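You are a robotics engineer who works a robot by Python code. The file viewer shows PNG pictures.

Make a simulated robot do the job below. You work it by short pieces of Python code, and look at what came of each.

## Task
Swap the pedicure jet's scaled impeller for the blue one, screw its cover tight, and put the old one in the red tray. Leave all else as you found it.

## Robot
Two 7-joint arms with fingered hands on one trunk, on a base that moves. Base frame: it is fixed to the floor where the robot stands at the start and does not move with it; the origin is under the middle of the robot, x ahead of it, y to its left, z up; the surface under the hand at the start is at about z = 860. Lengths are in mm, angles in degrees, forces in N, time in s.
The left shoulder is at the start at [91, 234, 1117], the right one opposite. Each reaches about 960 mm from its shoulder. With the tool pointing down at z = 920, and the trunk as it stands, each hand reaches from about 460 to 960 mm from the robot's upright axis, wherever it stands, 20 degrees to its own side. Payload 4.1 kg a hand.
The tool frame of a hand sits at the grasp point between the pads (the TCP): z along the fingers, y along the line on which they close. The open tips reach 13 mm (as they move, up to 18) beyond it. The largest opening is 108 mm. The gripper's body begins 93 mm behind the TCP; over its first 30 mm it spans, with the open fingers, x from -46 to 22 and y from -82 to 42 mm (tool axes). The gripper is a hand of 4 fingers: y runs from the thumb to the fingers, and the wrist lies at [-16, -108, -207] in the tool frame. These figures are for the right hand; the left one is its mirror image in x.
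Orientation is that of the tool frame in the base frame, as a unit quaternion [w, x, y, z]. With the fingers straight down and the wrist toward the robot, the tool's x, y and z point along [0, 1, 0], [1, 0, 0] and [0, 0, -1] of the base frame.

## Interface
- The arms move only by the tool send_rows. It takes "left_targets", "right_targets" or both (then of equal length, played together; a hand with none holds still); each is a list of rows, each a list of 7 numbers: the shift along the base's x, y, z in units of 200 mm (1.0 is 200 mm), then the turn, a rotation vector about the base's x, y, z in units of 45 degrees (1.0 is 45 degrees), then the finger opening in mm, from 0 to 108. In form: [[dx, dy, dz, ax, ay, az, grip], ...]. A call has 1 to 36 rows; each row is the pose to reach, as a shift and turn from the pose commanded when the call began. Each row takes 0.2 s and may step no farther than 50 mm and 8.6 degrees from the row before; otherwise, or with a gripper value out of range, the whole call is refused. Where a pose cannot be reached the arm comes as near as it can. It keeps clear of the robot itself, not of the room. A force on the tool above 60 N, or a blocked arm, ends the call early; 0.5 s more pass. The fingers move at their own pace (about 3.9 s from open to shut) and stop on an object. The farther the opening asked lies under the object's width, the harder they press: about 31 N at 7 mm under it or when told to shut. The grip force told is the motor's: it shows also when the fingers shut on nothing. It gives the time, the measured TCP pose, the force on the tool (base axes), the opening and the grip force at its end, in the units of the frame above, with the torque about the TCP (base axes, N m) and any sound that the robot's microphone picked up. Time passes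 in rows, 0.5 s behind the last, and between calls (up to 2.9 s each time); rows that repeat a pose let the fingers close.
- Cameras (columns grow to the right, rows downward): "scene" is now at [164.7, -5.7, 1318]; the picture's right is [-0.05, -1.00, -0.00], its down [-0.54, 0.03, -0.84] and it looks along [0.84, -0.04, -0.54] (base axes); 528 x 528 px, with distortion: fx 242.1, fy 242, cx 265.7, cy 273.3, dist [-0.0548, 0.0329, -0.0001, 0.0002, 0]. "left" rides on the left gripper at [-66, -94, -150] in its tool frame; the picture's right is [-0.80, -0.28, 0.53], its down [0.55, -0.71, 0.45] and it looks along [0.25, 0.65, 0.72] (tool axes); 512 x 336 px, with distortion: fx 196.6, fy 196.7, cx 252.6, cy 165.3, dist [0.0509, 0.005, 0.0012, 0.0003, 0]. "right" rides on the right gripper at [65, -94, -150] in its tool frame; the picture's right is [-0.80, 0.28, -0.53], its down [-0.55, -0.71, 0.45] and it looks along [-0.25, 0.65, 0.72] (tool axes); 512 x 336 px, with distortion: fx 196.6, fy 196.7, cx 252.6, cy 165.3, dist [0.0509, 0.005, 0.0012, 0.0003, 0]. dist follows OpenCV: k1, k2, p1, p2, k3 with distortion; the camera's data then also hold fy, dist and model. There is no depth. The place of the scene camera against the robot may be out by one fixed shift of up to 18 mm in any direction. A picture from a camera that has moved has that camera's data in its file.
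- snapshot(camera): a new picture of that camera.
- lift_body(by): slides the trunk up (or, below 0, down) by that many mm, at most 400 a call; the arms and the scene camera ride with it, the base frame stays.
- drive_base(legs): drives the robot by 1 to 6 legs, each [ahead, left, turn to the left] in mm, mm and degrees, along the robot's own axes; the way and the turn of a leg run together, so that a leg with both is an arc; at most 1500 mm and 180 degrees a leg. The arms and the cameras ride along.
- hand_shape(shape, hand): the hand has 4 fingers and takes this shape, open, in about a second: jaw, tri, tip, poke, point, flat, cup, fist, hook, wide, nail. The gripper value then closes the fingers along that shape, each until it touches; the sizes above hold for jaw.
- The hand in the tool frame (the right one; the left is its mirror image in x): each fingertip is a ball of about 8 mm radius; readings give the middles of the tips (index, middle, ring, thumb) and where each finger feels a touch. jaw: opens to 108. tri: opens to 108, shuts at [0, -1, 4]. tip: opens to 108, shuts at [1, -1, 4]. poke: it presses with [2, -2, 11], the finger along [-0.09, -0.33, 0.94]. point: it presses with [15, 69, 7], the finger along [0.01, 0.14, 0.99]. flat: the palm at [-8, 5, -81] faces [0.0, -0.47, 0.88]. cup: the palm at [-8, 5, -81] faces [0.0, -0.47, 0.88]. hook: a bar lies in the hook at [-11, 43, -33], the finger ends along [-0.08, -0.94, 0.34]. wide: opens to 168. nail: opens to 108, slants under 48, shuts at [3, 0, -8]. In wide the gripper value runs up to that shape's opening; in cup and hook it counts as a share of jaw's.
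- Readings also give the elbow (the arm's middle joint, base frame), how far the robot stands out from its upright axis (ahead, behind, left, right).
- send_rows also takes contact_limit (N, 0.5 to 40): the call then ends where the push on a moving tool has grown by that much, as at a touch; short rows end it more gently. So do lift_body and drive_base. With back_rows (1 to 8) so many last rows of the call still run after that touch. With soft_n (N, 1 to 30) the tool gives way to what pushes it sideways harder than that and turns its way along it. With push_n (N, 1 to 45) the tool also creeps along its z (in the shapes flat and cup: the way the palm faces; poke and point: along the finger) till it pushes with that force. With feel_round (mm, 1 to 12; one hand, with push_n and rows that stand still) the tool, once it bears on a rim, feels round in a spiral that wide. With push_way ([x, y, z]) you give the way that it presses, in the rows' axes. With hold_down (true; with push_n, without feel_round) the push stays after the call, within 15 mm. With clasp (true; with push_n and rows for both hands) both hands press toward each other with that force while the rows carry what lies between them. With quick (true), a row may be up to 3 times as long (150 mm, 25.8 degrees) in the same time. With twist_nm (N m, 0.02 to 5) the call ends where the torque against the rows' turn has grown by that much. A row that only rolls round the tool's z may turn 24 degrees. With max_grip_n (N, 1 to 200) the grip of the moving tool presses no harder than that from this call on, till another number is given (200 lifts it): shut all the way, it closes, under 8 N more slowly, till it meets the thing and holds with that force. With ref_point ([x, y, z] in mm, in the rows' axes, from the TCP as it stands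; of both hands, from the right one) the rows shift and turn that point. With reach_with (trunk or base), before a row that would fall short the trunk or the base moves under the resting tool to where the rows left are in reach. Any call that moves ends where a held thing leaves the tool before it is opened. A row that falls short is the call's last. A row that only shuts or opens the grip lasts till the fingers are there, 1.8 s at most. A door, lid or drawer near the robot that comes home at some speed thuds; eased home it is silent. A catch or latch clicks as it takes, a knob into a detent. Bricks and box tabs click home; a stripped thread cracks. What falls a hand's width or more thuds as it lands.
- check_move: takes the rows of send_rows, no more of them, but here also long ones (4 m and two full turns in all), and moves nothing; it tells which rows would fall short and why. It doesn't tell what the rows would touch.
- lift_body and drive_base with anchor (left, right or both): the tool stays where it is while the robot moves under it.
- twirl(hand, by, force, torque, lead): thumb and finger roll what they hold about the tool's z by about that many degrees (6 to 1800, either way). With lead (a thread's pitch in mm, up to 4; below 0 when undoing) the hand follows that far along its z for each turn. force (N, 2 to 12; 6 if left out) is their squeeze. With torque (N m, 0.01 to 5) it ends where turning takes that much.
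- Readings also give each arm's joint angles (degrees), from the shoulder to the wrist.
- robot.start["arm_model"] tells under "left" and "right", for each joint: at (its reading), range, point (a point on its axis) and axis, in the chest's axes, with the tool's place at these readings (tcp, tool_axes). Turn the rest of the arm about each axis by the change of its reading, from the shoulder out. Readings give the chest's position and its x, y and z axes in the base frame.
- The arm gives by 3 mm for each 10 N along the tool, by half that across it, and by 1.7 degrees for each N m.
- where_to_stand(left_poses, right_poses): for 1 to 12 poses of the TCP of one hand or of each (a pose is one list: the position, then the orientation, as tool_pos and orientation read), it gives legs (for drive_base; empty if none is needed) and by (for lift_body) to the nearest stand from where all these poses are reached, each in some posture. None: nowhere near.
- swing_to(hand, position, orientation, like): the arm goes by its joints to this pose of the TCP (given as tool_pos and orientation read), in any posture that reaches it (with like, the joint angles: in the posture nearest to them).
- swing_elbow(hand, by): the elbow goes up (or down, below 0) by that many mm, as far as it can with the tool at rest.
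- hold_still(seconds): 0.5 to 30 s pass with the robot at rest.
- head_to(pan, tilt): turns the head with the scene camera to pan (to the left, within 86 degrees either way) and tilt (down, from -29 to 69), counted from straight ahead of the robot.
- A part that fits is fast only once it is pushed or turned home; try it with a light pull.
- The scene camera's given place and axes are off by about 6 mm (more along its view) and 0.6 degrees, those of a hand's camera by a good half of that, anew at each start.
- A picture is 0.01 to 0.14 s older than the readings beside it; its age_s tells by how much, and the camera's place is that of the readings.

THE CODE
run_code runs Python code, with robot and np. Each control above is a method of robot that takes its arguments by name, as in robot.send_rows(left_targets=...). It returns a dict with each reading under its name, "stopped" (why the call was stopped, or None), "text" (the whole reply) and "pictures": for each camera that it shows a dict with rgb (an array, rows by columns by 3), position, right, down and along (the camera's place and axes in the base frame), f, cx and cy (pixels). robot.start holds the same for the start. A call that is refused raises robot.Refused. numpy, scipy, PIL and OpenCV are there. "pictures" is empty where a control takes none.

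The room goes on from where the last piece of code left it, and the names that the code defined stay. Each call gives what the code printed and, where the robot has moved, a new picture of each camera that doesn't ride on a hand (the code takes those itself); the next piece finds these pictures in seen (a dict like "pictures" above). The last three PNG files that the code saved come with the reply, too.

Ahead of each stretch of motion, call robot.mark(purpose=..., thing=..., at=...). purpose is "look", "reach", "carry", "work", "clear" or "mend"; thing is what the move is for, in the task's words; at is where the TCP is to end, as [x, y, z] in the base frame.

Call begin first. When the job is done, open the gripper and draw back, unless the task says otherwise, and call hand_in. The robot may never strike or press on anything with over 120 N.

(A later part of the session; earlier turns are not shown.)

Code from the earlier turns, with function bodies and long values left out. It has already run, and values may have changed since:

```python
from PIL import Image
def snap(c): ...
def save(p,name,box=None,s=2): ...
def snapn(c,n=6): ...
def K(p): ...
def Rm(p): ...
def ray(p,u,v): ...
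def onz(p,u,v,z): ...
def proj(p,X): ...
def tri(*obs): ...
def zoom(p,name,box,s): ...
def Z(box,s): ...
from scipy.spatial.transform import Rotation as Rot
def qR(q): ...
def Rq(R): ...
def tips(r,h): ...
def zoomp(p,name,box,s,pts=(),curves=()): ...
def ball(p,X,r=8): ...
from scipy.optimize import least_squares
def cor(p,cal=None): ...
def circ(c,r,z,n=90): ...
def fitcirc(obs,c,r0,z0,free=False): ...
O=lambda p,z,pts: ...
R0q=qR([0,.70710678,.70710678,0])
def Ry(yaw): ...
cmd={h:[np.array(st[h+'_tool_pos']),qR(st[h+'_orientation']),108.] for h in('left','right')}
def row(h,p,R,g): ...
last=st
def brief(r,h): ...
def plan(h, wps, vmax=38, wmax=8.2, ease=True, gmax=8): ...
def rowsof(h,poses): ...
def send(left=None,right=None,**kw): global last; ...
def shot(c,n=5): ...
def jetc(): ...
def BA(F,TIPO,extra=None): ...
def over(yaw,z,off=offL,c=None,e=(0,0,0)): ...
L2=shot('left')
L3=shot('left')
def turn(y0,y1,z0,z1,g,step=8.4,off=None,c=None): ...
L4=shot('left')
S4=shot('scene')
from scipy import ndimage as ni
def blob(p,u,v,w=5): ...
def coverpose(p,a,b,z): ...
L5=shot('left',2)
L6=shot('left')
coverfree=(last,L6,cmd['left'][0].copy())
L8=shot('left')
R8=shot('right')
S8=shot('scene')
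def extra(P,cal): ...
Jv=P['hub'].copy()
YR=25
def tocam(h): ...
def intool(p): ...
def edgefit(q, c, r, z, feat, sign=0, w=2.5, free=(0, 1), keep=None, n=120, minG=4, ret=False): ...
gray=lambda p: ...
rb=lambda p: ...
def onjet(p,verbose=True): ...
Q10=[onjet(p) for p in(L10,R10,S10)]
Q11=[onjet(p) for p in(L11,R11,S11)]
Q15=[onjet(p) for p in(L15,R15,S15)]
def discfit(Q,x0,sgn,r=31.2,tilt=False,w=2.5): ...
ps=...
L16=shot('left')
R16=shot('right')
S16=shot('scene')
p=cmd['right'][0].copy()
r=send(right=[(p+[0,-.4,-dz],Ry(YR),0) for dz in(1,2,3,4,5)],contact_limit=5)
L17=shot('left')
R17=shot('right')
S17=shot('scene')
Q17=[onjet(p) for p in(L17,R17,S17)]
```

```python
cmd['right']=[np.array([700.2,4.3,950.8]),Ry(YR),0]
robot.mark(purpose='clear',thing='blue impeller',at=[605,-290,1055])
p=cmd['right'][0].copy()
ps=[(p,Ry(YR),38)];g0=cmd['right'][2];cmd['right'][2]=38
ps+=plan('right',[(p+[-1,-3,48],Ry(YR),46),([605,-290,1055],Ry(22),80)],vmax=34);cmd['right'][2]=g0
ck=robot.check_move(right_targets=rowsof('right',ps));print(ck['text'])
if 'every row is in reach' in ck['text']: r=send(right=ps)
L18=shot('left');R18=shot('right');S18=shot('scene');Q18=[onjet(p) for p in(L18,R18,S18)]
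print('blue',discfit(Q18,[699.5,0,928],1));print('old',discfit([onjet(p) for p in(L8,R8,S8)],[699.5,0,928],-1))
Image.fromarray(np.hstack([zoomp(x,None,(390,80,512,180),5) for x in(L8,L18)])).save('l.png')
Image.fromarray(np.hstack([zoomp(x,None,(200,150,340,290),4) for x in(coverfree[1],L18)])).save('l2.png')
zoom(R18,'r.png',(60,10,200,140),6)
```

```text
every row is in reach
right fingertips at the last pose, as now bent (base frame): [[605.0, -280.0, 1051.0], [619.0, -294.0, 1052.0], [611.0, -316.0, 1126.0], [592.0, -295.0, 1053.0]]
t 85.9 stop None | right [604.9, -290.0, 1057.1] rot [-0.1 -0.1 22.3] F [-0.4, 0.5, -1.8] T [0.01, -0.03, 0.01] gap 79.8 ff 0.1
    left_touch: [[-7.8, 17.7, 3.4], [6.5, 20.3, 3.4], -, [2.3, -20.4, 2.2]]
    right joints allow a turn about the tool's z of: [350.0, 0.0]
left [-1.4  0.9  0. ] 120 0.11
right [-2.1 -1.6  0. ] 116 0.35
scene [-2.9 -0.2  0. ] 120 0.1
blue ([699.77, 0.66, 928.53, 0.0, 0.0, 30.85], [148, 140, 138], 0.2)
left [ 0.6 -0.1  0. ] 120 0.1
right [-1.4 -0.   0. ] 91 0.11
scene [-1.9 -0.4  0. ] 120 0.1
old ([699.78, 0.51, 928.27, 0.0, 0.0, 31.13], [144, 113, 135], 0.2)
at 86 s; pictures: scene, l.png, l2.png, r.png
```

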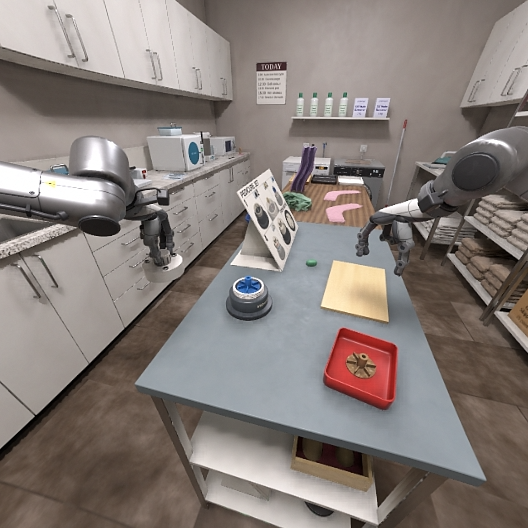

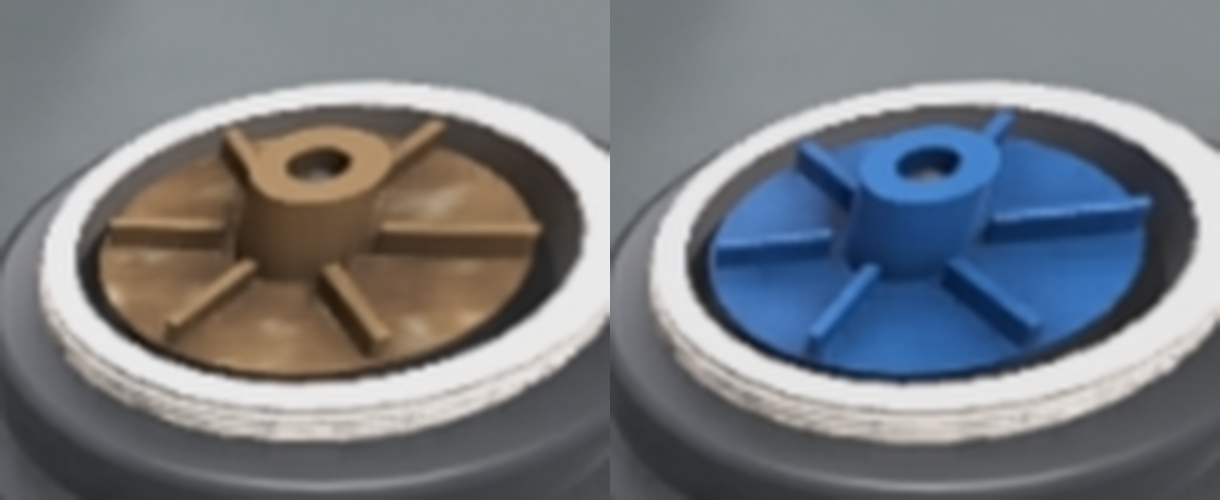

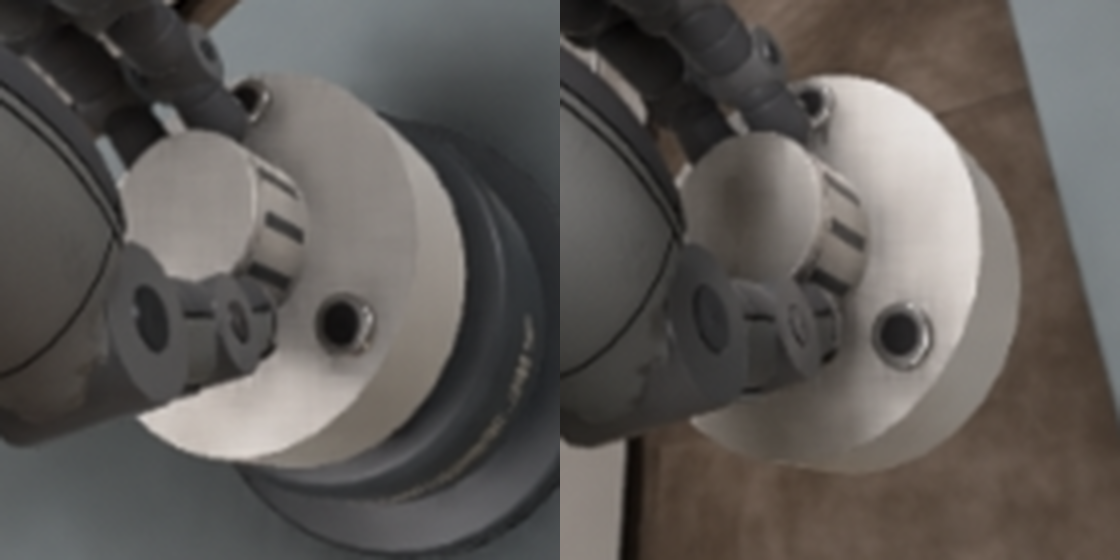

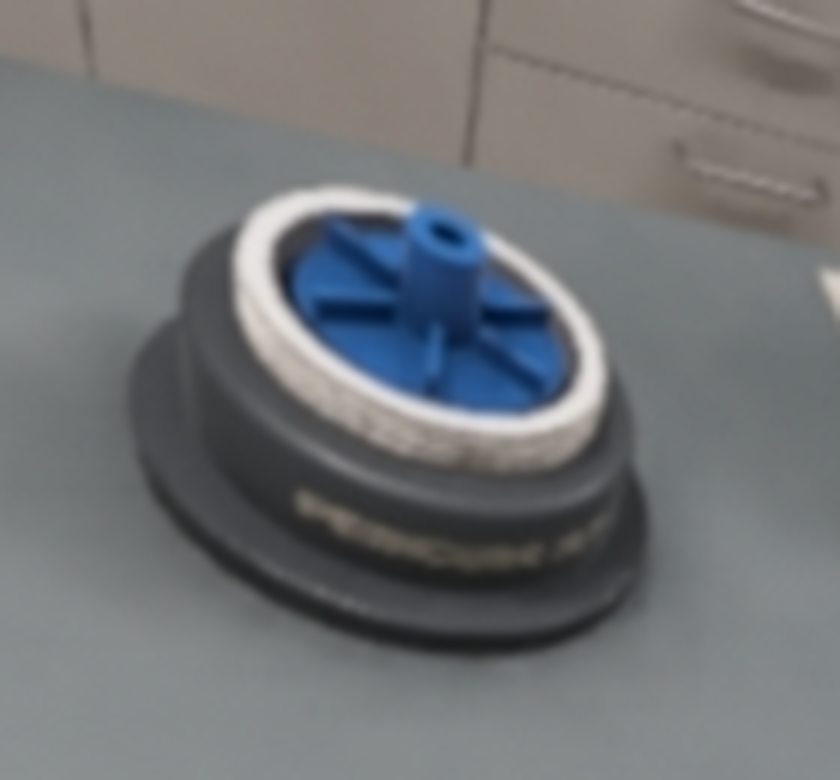

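```python
def coverfit(Q,x0,w=2.5,show=None,fixtilt=False):
    CS=[(47.1,0,False),(47.1,-27.5,True),(20.8,24.5,False),(20.8,0,True)];x=np.r_[x0,0,0].astype(float)
    t=np.linspace(0,2*np.pi,100,endpoint=False)
    def C(x,c,dt=0):
        return Rot.from_rotvec(np.radians([x[3],x[4],0])).apply(np.c_[c[0]*np.cos(t+dt),c[0]*np.sin(t+dt),np.full(len(t),c[1])])+x[:3]
    for it in range(5):
        D=[];ww=w if it<3 else 1.5
        for q in Q:
            f=np.log(gray(q)+20)*100
            for c in CS:
                X=C(x,c);u=proj(q,X);tg=proj(q,C(x,c,.01))-u;N=np.c_[tg[:,1],-tg[:,0]];N/=np.linalg.norm(N,axis=1)[:,None]
                s=np.arange(-ww,ww+.01,.1);Pp=u[:,None]+s[None,:,None]*N[:,None]
                a=ni.map_coordinates(f,[Pp[...,1],Pp[...,0]],order=3,mode='nearest');g=abs(ni.gaussian_filter1d(a,3,axis=1,order=1,mode='nearest')*10)
                k=g.argmax(1);ok=(g.max(1)>4)&(k>3)&(k<len(s)-4)&(u[:,0]<f.shape[1]-3)&(u[:,0]>3)&(u[:,1]>3)
                if c[2]:
                    v=q['position']-X;ok&=(v[:,0]*np.cos(t)+v[:,1]*np.sin(t))>10
                D.append((q,c,u+s[k][:,None]*N,N,ok))
        res=lambda y:np.concatenate([(((proj(q,C(y,c))-E)*N).sum(1))[ok] for q,c,E,N,ok in D])
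        if fixtilt:
            so=least_squares(lambda y:res(np.r_[y,0,0]),x[:3],loss='cauchy',f_scale=.25);x=np.r_[so.x,0,0]
        else:
            so=least_squares(res,x,loss='cauchy',f_scale=.25);x=so.x
    if show is not None: show+= [C(x,c) for c in CS]
    return x.round(2),round(float(np.median(abs(so.fun))),2)
def uptool(p):
    q=intool(p)
    for k in('position','right','down','along'): q[k]=R0q.apply(q[k])
    return q
ims=[]
for n,p in(('L2',L2),('L3',L3),('L5',L5),('L6',L6),('L8',L8),('L18',L18)):
    sh=[];print(n,coverfit([uptool(p)],[0,2,-19],show=sh));ims.append(zoomp(uptool(p),None,(215,155,330,280),4,curves=sh))
Image.fromarray(np.vstack([np.hstack(ims[:3]),np.hstack(ims[3:])])).save('l.png')
```

```text
L2 (array([  1.3,   2. , -19.9,   0.8,   0.3]), 0.2)
L3 (array([  1.1,   4.2, -20.4,   0.4,   0.6]), 0.23)
L5 (array([  0.3,   4.1, -18.5,   0.4,   0.4]), 0.29)
L6 (array([  1.1,   3.3, -19.1,  -2.1,   1.2]), 0.35)
L8 (array([  0.7,   4.2, -18.4,  -0.1,  -0.1]), 0.29)
L18 (array([  0.5,   4.1, -18.6,   0.6,   0. ]), 0.29)
at 86 s; pictures: l.png
```

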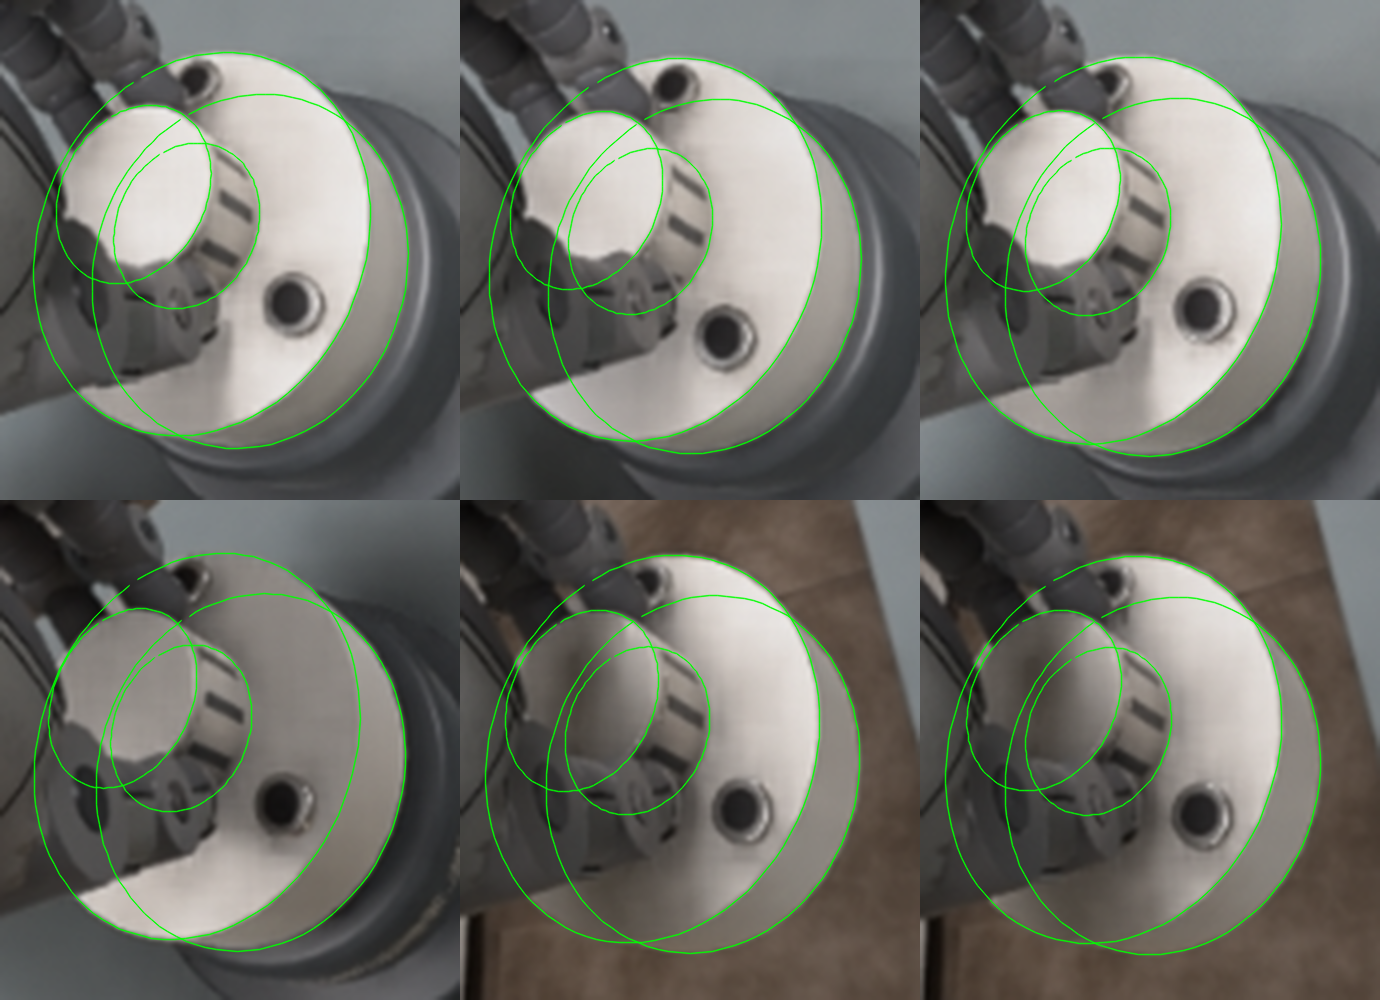

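```python
cmd['left'][0]=cmd['left'][0]-[2.2,-1,0]
J=np.array([699.9,0.2,0]);offL=np.array([3.8,.5,0])
robot.mark(purpose='carry',thing="pedicure jet's cover",at=[704,0,970])
ps=plan('left',[(over(85,1026)+[0,6,0],Ry(85),20),(over(95,1006),Ry(95),20),(over(95,984),Ry(95),20)],vmax=24)
ck=robot.check_move(left_targets=rowsof('left',ps+[(over(95,968),Ry(95),20)]));print(ck['text'])
if 'every row is in reach' in ck['text']:
    r=send(left=ps);print(r['left_fingertips'],r['left_joint angles'],cmd['left'][0])
L19=shot('left');R19=shot('right');S19=shot('scene')
print(coverfit([uptool(L19)],[0,4,-19]))
def footfit(p): return edgefit(cor(p),Jv,65,864,gray(p),1,free=(0,1),w=3,minG=10,keep=lambda a:np.dot([np.cos(np.radians(a)),np.sin(np.radians(a))],(p['position']-Jv)[:2]/np.linalg.norm((p['position']-Jv)[:2]))>.6)
for n,p,z in(('L4',L4,946),('L19',L19,965),('R19',R19,965),('S19',S19,965),('S4',S4,946)):
    print(n,coverfit([cor(p)],[700,0,z],fixtilt=True),footfit(p))
sh=[];print(coverfit([cor(p) for p in(L19,R19,S19)],[700,0,965],show=sh))
zoom(L19,'l.png',(160,100,380,300),4);zoomp(cor(R19),'r.png',(60,0,200,130),6,curves=sh);zoom(S19,'s.png',(215,245,285,325),11)
```

```text
every row is in reach
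left fingertips at the last pose, as now bent (base frame): [[709.0, 22.0, 964.0], [690.0, 24.0, 965.0], [674.0, -7.0, 1039.0], [701.0, -25.0, 965.0]]
t 89.2 stop None | left [701.0, 1.1, 982.5] rot [ 0.5 -0.3 95.2] F [-0.2, -0.5, -0.6] T [-0.03, 0.03, 0.02] gap 30.3 ff 31.1
    left_touch: [[-6.7, 19.4, 4.4], [8.3, 19.5, 2.4], -, [3.1, -19.9, 2.3]]
    left joints allow a turn about the tool's z of: [230.0, -10.0]
[[-10.4, 21.2, 3.6], [9.8, 25.2, 3.0], [27.1, -3.6, -70.4], [1.6, -25.3, 3.8]] [115.3, 10.2, -110.2, 55.8, 115.3, -105.0, 151.1] [700.9  -0.5 984. ]
(array([  0.2,   4.3, -18.4,  -0.4,   0.8]), 0.36)
L4 (array([700. ,   0.6, 945.4,   0. ,   0. ]), 0.31) ([700.09, -0.12, 864.0, 65.0], 21, 0.09)
L19 (array([697. ,   1. , 964.5,   0. ,   0. ]), 0.29) ([700.24, 0.82, 864.0, 65.0], 20, 0.1)
R19 (array([694.7,  -1.8, 969.2,   0. ,   0. ]), 0.51) ([700.3, 2.47, 864.0, 65.0], 35, 0.1)
S19 (array([699.5,  -0. , 963.2,   0. ,   0. ]), 0.28) ([699.16, -0.02, 864.0, 65.0], 36, 0.1)
S4 (array([696.7,  -0.1, 949. ,   0. ,   0. ]), 0.29) ([699.88, -0.13, 864.0, 65.0], 36, 0.09)
(array([697.1,   0.8, 965.6,   0.9,   0. ]), 0.49)
at 89 s; pictures: scene, l.png, r.png, s.png
```

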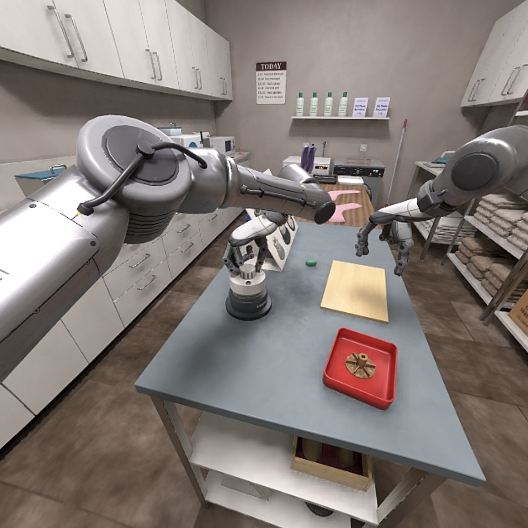

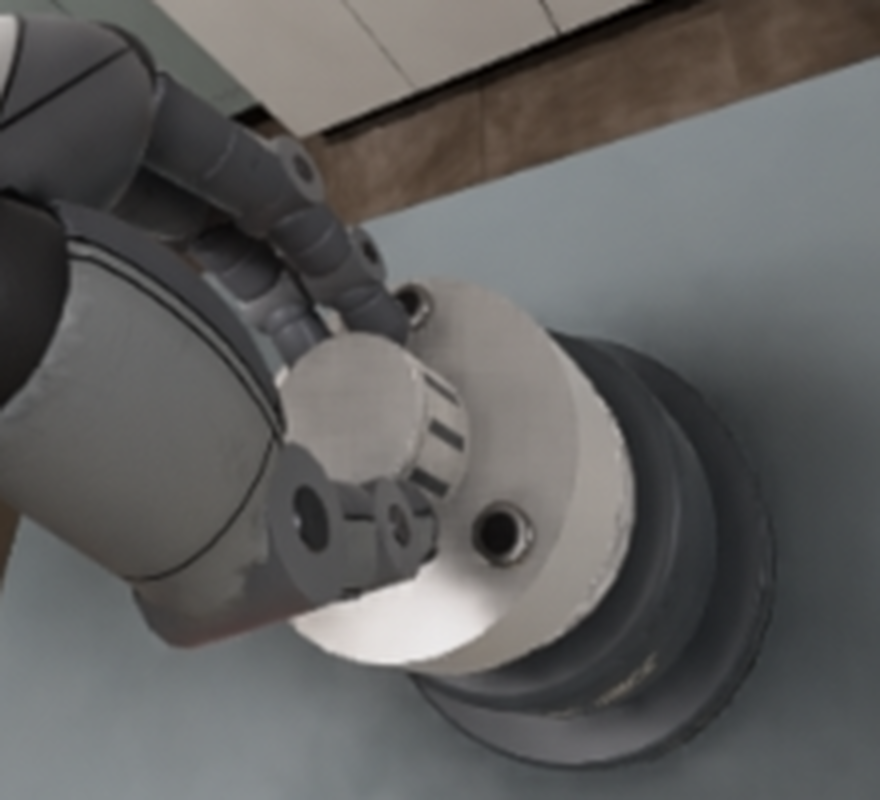

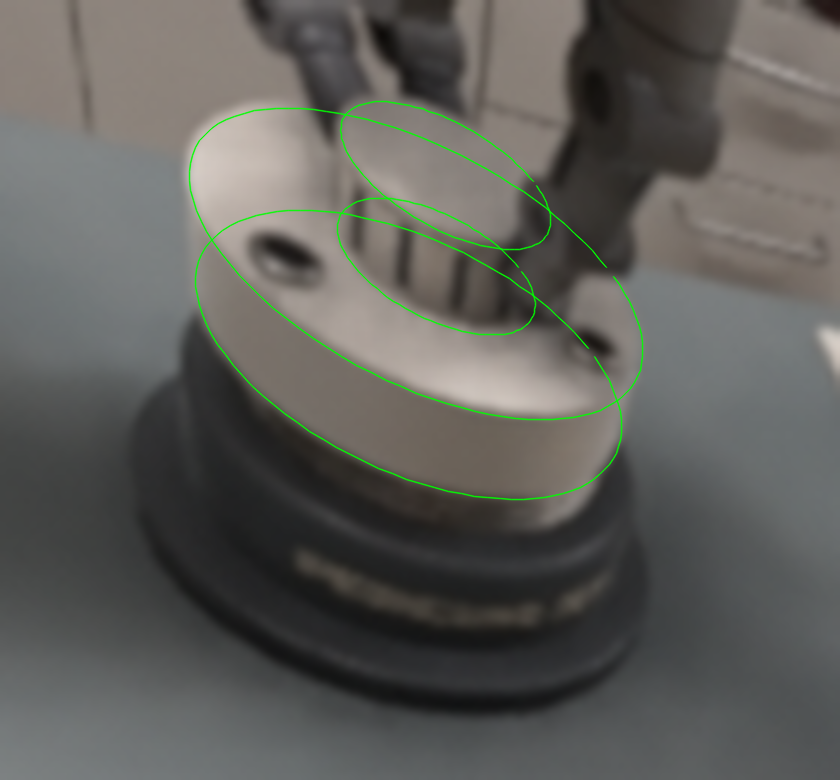

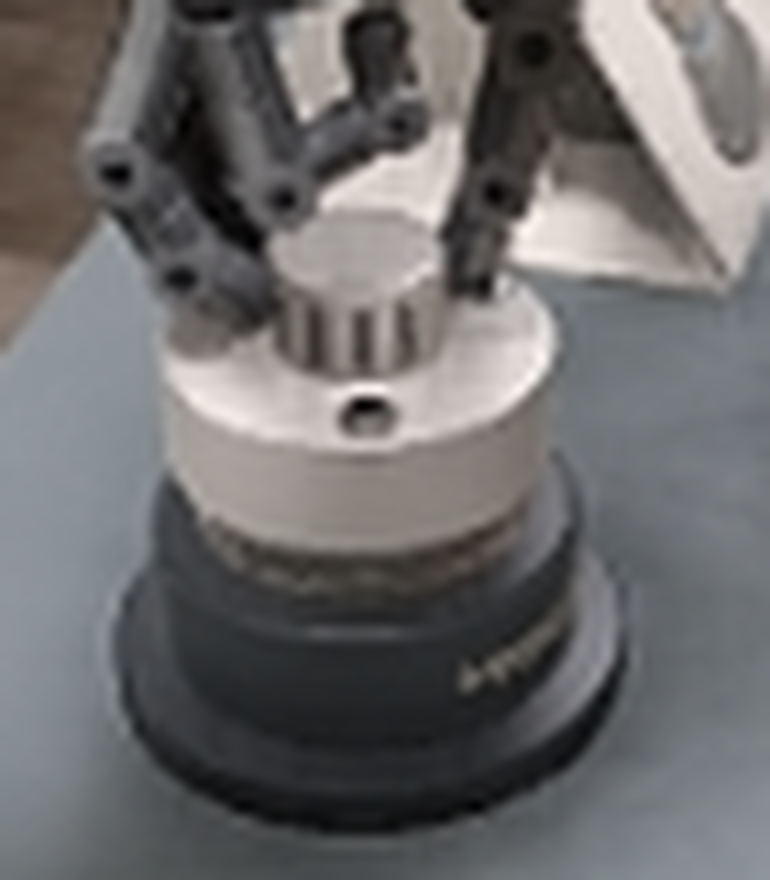

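```python
def over(yaw,z,off=None,c=None):
    c=J if c is None else c;off=offL if off is None else off
    return np.array([c[0],c[1],z])-Ry(yaw).apply(off)
J=np.array([700.1,0.2,0]);print(over(95,982))
robot.mark(purpose='carry',thing="pedicure jet's cover",at=[704,0,969])
r=send(left=[(over(95,z),Ry(95),20) for z in(982,979.5,977,974.5,972,970,968,966,964)],contact_limit=5)
L20=shot('left');R20=shot('right');S20=shot('scene')
print(coverfit([uptool(L20)],[0,4,-19]),coverfit([cor(L20)],[700,0,r['left_tool_pos'][2]-18.5],fixtilt=True),footfit(L20))
sh=[];print(coverfit([cor(p) for p in(L20,R20,S20)],[700,0,r['left_tool_pos'][2]-18.5],show=sh))
zoom(L20,'l.png',(160,100,380,300),4);zoomp(cor(R20),'r.png',(60,0,200,130),6);zoom(S20,'s.png',(215,245,285,325),11)
```

```text
[703.9   0.  982. ]
t 91.6 stop stopped in row 9 (left hand): the force on the tool changed by as much as was asked; the commanded pose now lies on the row's line, as far along as the tool got | left [704.6, 1.0, 970.5] rot [ 0.3 -0.1 95.2] F [-1.7, 2.6, 0.0] T [-0.01, 0.0, 0.03] gap 30.2 ff 31.1
    left_touch: [[-6.9, 18.4, 3.8], [8.1, 20.3, 3.1], -, [3.3, -20.1, 2.8]]
    left joints allow a turn about the tool's z of: [230.0, -10.0]
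    stopped in row 9 (left hand): the force on the tool changed by as much as was asked; the commanded pose now lies on the row's line, as far along as the tool got
(array([  0.4,   4.5, -19.3,  -0.6,   2.1]), 0.3) (array([698.8,   1.6, 951.6,   0. ,   0. ]), 0.4) ([698.95, 1.01, 864.0, 65.0], 23, 0.1)
(array([699.2,   1.1, 953.4,   0.3,  -1.1]), 0.43)
at 92 s; pictures: scene, l.png, r.png, s.png
```

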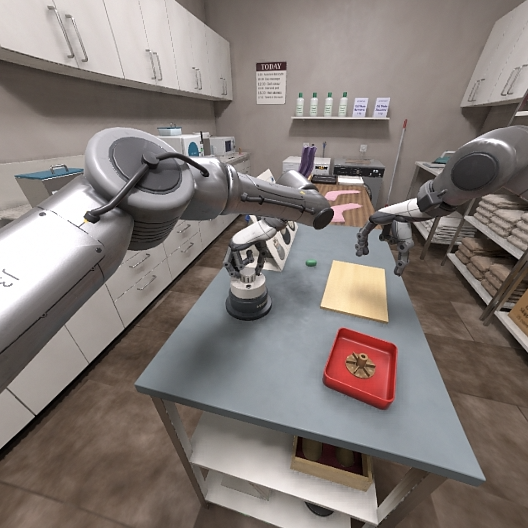

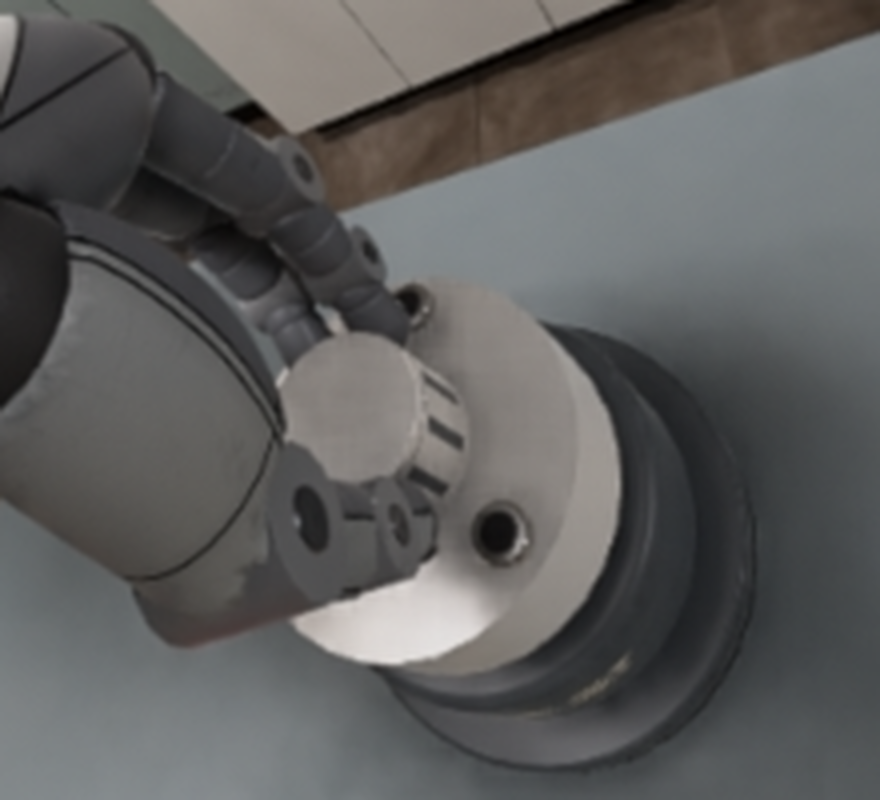

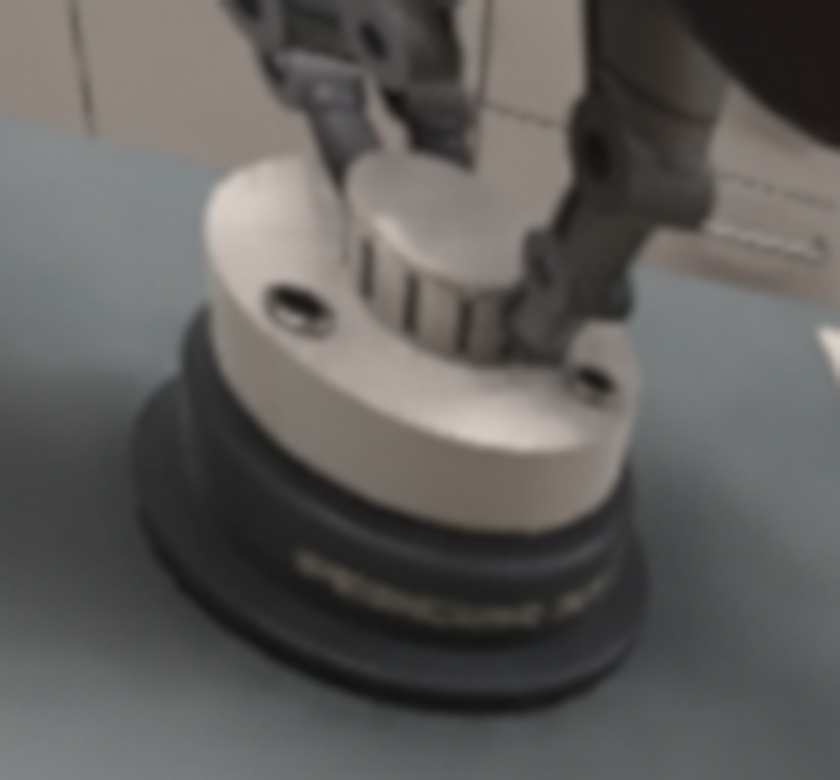

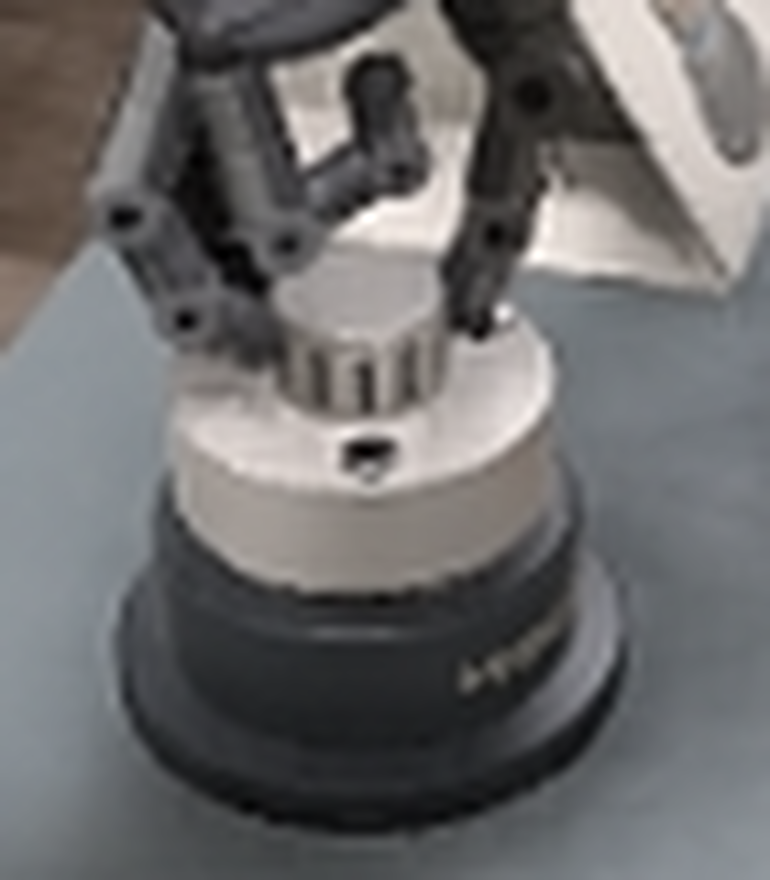

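```python
cmd['left']=[over(95,970.5),Ry(95),20]
J=np.array([699.9,0.6,0])
robot.mark(purpose='work',thing="pedicure jet's cover",at=[697,2,967])
ps=[(over(95,969),Ry(95),20)]+turn(95,-115,968.8,966.8,20,step=13)
r=send(left=ps,twist_nm=0.4);print(r['left_fingertips'],r['left_joint angles'],cmd['left'][0])
def look():
    L=shot('left',3);R=shot('right',3);S=shot('scene',3)
    a=coverfit([uptool(L)],[0,4,-19]);z=last['left_tool_pos'][2]+a[0][2]
    print('tool',a,'L',coverfit([cor(L)],[700,0,z],fixtilt=True),footfit(L),'all',coverfit([cor(p) for p in(L,R,S)],[700,0,z]))
    zoom(L,'l.png',(160,100,380,300),3);zoom(R,'r.png',(60,0,200,130),6);return L,R,S
V21=look()
```

```text
t 95.7 stop None | left [694.8, 2.3, 966.5] rot [  -0.5   -0.9 -114.8] F [-1.4, 2.8, 1.5] T [0.08, 0.0, 0.06] gap 30.3 ff 30.8
    left_touch: [[-7.7, 18.2, 4.0], [7.6, 20.0, 3.0], -, [3.3, -20.1, 2.0]]
    left joints allow a turn about the tool's z of: [30.0, -60.0]
[[-10.4, 21.2, 3.6], [8.5, 25.8, 2.4], [27.1, -3.6, -70.4], [2.2, -24.9, 2.8]] [93.0, 32.2, -70.8, 61.8, 129.1, -80.4, -67.3] [696.7   2.7 966.8]
tool (array([  0.1,   4.1, -18.4,   0. ,   1.1]), 0.22) L (array([699.,  -1., 949.,   0.,   0.]), 0.29) ([699.11, -0.26, 864.0, 65.0], 34, 0.1) all (array([699.1,   0.2, 951.1,  -1. ,  -0.4]), 0.42)
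at 96 s; pictures: scene, l.png, r.png
```

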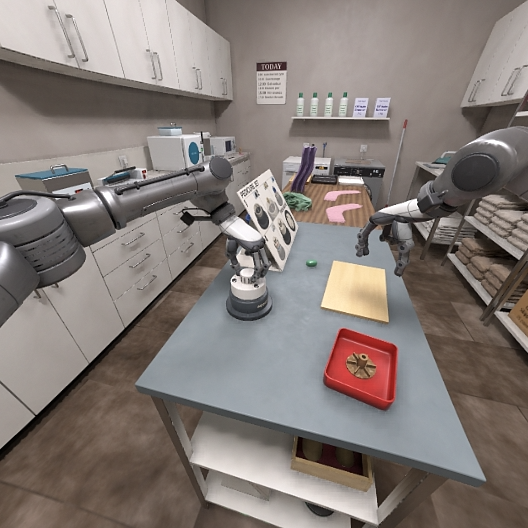

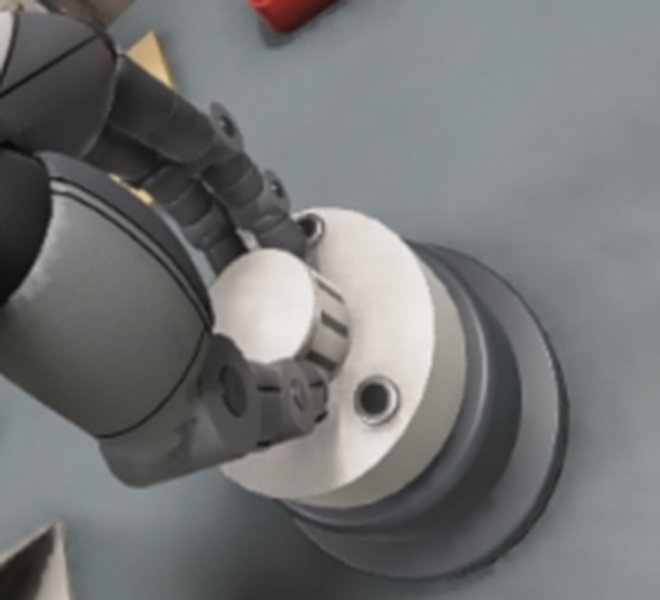

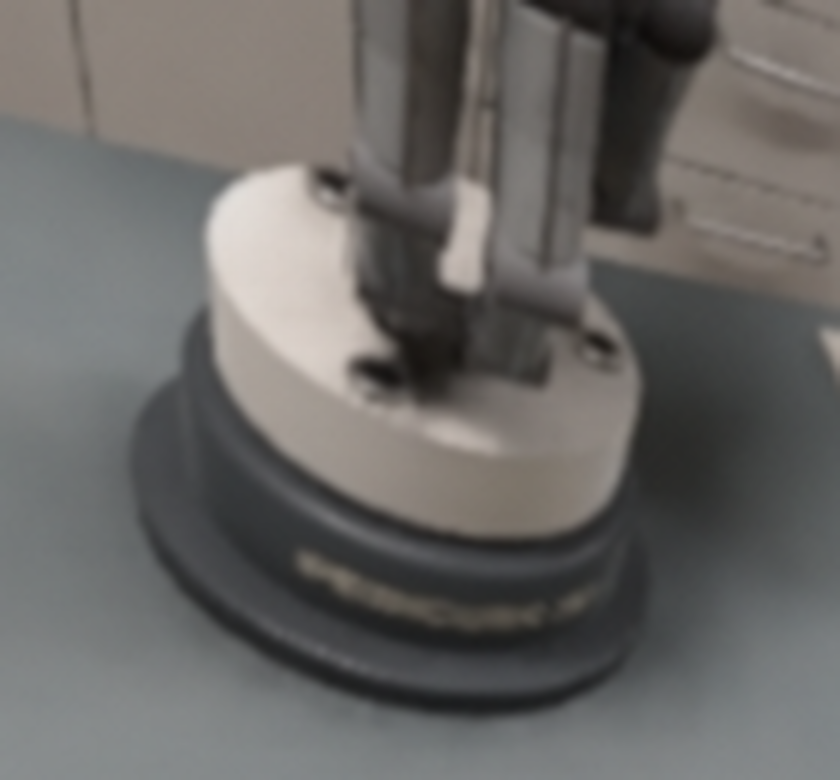

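```python
J=np.array([699.7,1.0,0]);offL=np.array([3.2,.6,0])
def back(y0,y1,z0,z1):
    ps=[(cmd['left'][0],cmd['left'][1],50)]+turn(y0,y1,z0,z1,54,step=19);return ps+[(ps[-1][0],ps[-1][1],20)]
ps=back(-115,95,967.5,967.5);ps2=turn(95,-115,967,965,20,step=14)
ck=robot.check_move(left_targets=rowsof('left',ps+ps2));print(ck['text'])
if 'every row is in reach' in ck['text']:
    robot.mark(purpose='work',thing="pedicure jet's cover",at=[697,3,965])
    r=send(left=ps);print(r['left_fingertips'],r['left_joint angles'],cmd['left'][0])
    if not r['stopped'] and np.linalg.norm(r['left_ft_force'])<12:
        r=send(left=ps2,twist_nm=0.45);print(r['left_fingertips'],r['left_joint angles'],cmd['left'][0])
    V22=look()
```

```text
every row is in reach
left fingertips at the last pose, as now bent (base frame): [[679.0, -12.0, 960.0], [694.0, -23.0, 961.0], [723.0, -4.0, 1035.0], [709.0, 25.0, 962.0]]
t 101.3 stop None | left [703.4, -0.5, 965.2] rot [ 0.2  0.  95.2] F [2.2, 0.4, 0.9] T [0.05, -0.03, 0.05] gap 30.2 ff 30.6
    left_touch: [[-8.3, 19.8, 3.5], [8.9, 19.6, 4.1], -, [3.4, -20.2, 2.0]]
    left joints allow a turn about the tool's z of: [230.0, -10.0]
[[-10.1, 22.6, 4.1], [9.8, 25.7, 3.3], [27.2, -6.7, -64.5], [2.5, -25.5, 3.1]] [114.1, 10.0, -110.3, 56.5, 114.7, -103.6, 152.0] [702.9   0.7 967.5]
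t 104.8 stop None | left [697.1, 1.9, 962.9] rot [  -0.3   -0.5 -114.7] F [-1.7, 2.0, -0.1] T [0.0, 0.04, 0.05] gap 28.6 ff 30.7
    left_touch: [[-6.8, 18.6, 4.4], [7.7, 19.9, 4.3], -, [2.8, -19.8, 3.0]]
    left joints allow a turn about the tool's z of: [30.0, -60.0]
[[-9.6, 22.3, 4.1], [9.8, 25.7, 3.3], [27.6, -4.6, -70.8], [2.5, -25.5, 3.1]] [93.0, 31.9, -71.3, 61.5, 129.1, -80.2, -67.6] [697.1   2.9 965. ]
tool (array([  0.3,   3. , -16.8,   0.5,   0.8]), 0.3) L (array([699. ,   0.2, 946.3,   0. ,   0. ]), 0.3) ([699.24, 0.83, 864.0, 65.0], 35, 0.12) all (array([699.2,   1.1, 948.1,  -0.7,  -0.8]), 0.39)
at 105 s; pictures: scene, l.png, r.png
```

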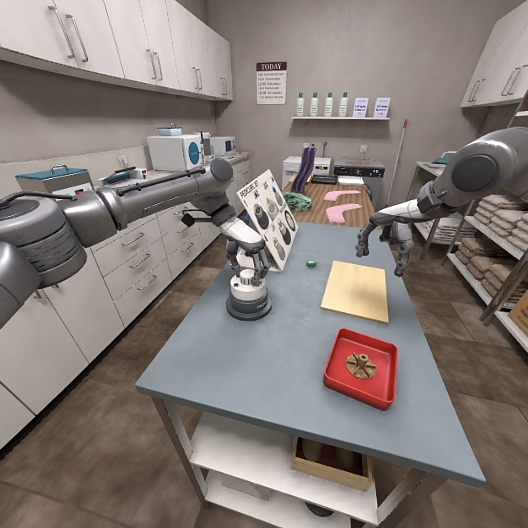

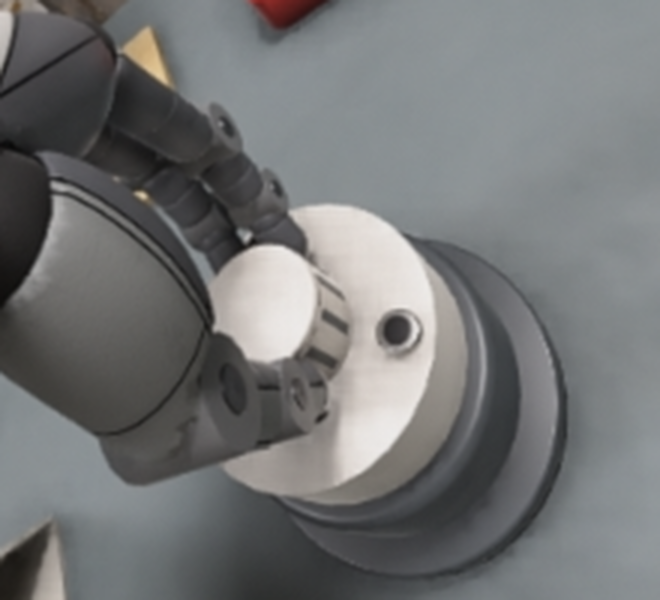

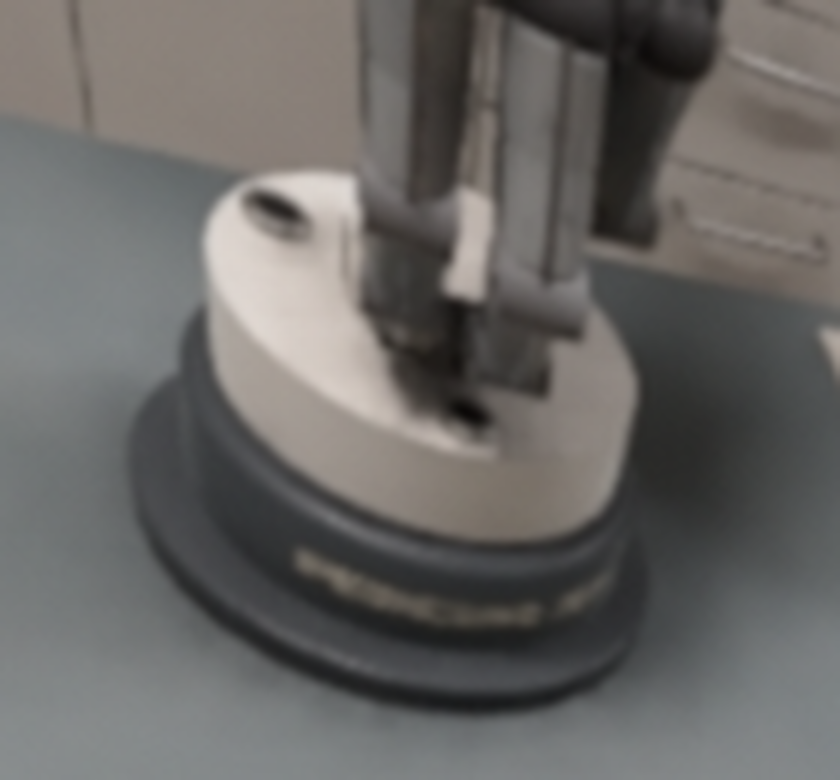

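```python
offL=np.array([3.5,.6,0])
ps=back(-115,95,966.5,966.5);ps2=turn(95,-115,966,964,20,step=12)
robot.mark(purpose='work',thing="pedicure jet's cover",at=[697,3,963])
r=send(left=ps);print(r['left_fingertips'],r['left_joint angles'],cmd['left'][0])
if not r['stopped'] and np.linalg.norm(r['left_ft_force'])<12:
    L23a=shot('left',2)
    r=send(left=ps2,twist_nm=0.45);print(r['left_fingertips'],r['left_joint angles'],cmd['left'][0])
V23=look()
```

```text
t 110.3 stop None | left [704.8, 0.2, 965.0] rot [ 0.4  0.  95.3] F [1.8, -0.3, -0.1] T [-0.02, -0.03, -0.02] gap 31.4 ff 31.5
    left_touch: [[-5.8, 18.1, 4.1], [9.2, 20.5, 3.9], -, [3.7, -19.9, 3.2]]
    left joints allow a turn about the tool's z of: [140.0, -10.0]
[[-9.6, 22.3, 4.1], [9.8, 25.7, 3.3], [26.7, -7.6, -65.0], [2.5, -25.5, 3.1]] [115.7, 8.4, -115.1, 54.8, 118.9, -101.5, 149.9] [703.2   0.7 966.5]
t 114.5 stop None | left [695.5, 3.3, 962.3] rot [  -0.4   -0.4 -115. ] F [-3.3, 0.1, 0.1] T [0.02, 0.02, 0.05] gap 28.9 ff 31.2
    left_touch: [[-5.8, 19.1, 4.0], [8.5, 20.9, 4.5], -, [3.4, -19.1, 1.7]]
    left joints allow a turn about the tool's z of: [30.0, -60.0]
[[-9.0, 21.3, 3.8], [10.0, 26.1, 4.6], [27.3, -5.3, -70.4], [1.1, -23.5, 1.5]] [93.8, 32.4, -73.3, 61.9, 130.9, -79.3, -68.3] [696.8   3.  964. ]
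tool (array([  0.8,   5. , -18.2,   0.3,   0.7]), 0.24) L (array([699.4,   0.3, 944.9,   0. ,   0. ]), 0.29) ([699.45, 0.73, 864.0, 65.0], 35, 0.1) all (array([699.3,   0.9, 946.1,  -0.7,  -0.3]), 0.4)
at 114 s; pictures: scene, l.png, r.png
```

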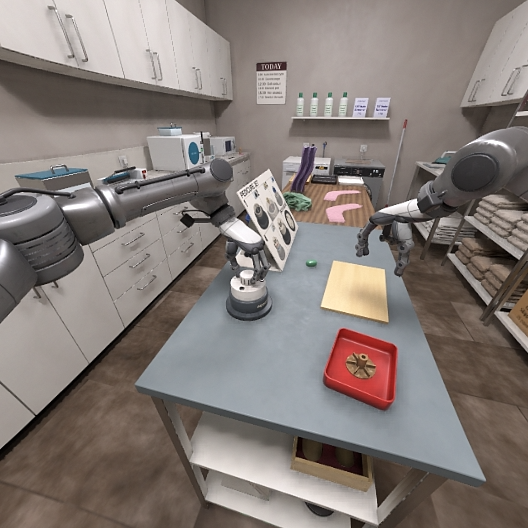

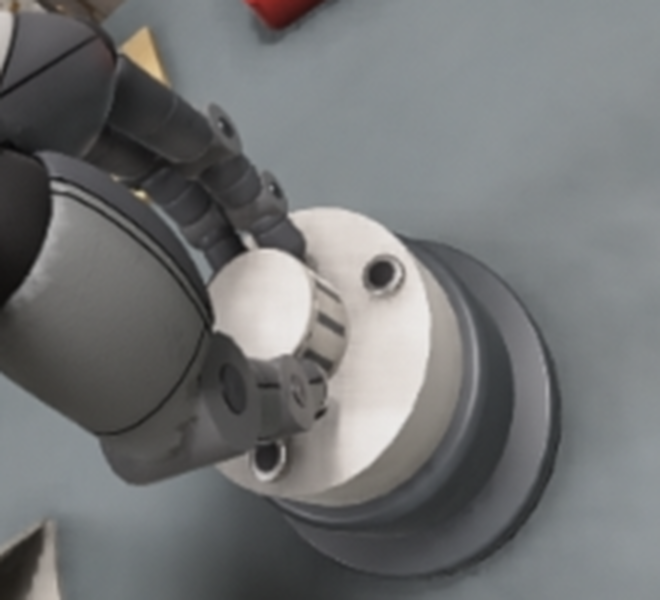

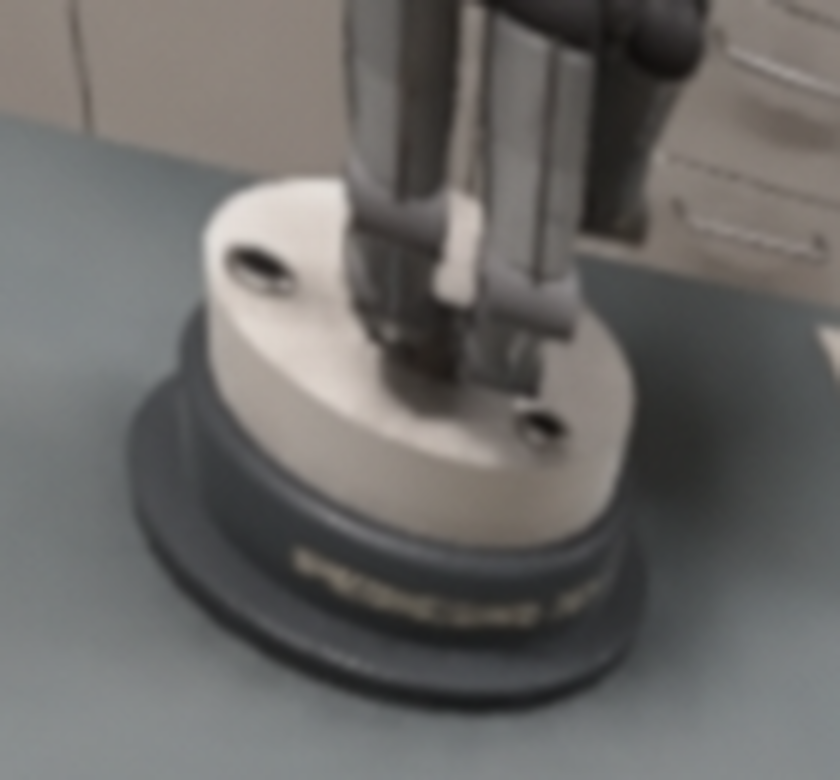

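```python
offL=np.array([3.8,.6,0]);J=np.array([699.6,.9,0])
ps=back(-115,70,964.5,964.3);ps2=turn(70,-115,964,962.3,20,step=7)
robot.mark(purpose='work',thing="pedicure jet's cover",at=[698,-2,962])
r=send(left=ps);print(r['left_fingertips'],r['left_joint angles'],cmd['left'][0])
if not r['stopped'] and np.linalg.norm(r['left_ft_force'])<12:
    L24a=shot('left',2);zoom(L24a,'l0.png',(160,100,380,300),3)
    r=send(left=ps2,twist_nm=0.45);print(r['left_fingertips'],r['left_joint angles'],cmd['left'][0])
V24=look()
```

```text
t 119.5 stop None | left [702.9, -0.6, 962.3] rot [ 0.4 -0.1 70.3] F [2.0, -0.7, 0.2] T [0.01, -0.01, 0.04] gap 28.9 ff 21.6
    left_touch: [[-7.5, 18.5, 3.5], [9.0, 20.1, 5.2], -, [3.5, -19.2, 2.8]]
    left joints allow a turn about the tool's z of: [110.0, -40.0]
[[-9.2, 21.6, 4.1], [8.7, 24.7, 4.8], [26.4, -7.2, -67.4], [2.2, -25.3, 3.2]] [120.7, 15.0, -117.5, 74.8, 110.0, -86.1, 139.2] [703.   -1.  964.3]
t 123.0 stop stopped in row 14 (left hand): the torque grew by the amount asked; the commanded pose is now the measured one | left [697.0, -4.0, 962.1] rot [  0.2  -0.2 -19. ] F [-1.0, -1.4, 0.7] T [-0.03, 0.01, 0.23] gap 27.5 ff 30.6
    left_touch: [[-6.9, 18.4, 4.3], [10.3, 21.2, 5.8], -, [2.6, -18.8, 3.1]]
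    left joints allow a turn about the tool's z of: [20.0, -130.0]
    stopped in row 14 (left hand): the torque grew by the amount asked; the commanded pose is now the measured one
[[-10.0, 21.2, 4.1], [11.1, 25.1, 4.8], [26.8, -4.5, -71.2], [2.1, -23.9, 2.1]] [119.5, 39.4, -120.6, 105.0, 69.5, -35.3, 86.7] [697.   -4.  962.1]
tool (array([  0.6,   4.7, -18.4,  -0.2,   0.6]), 0.27) L (array([700.1,  -0.5, 944.8,   0. ,   0. ]), 0.31) ([699.82, -0.47, 864.0, 65.0], 28, 0.1) all (array([698.7,   0. , 946.7,  -0.8,  -0.3]), 0.4)
at 123 s; pictures: scene, l0.png, l.png, r.png
```

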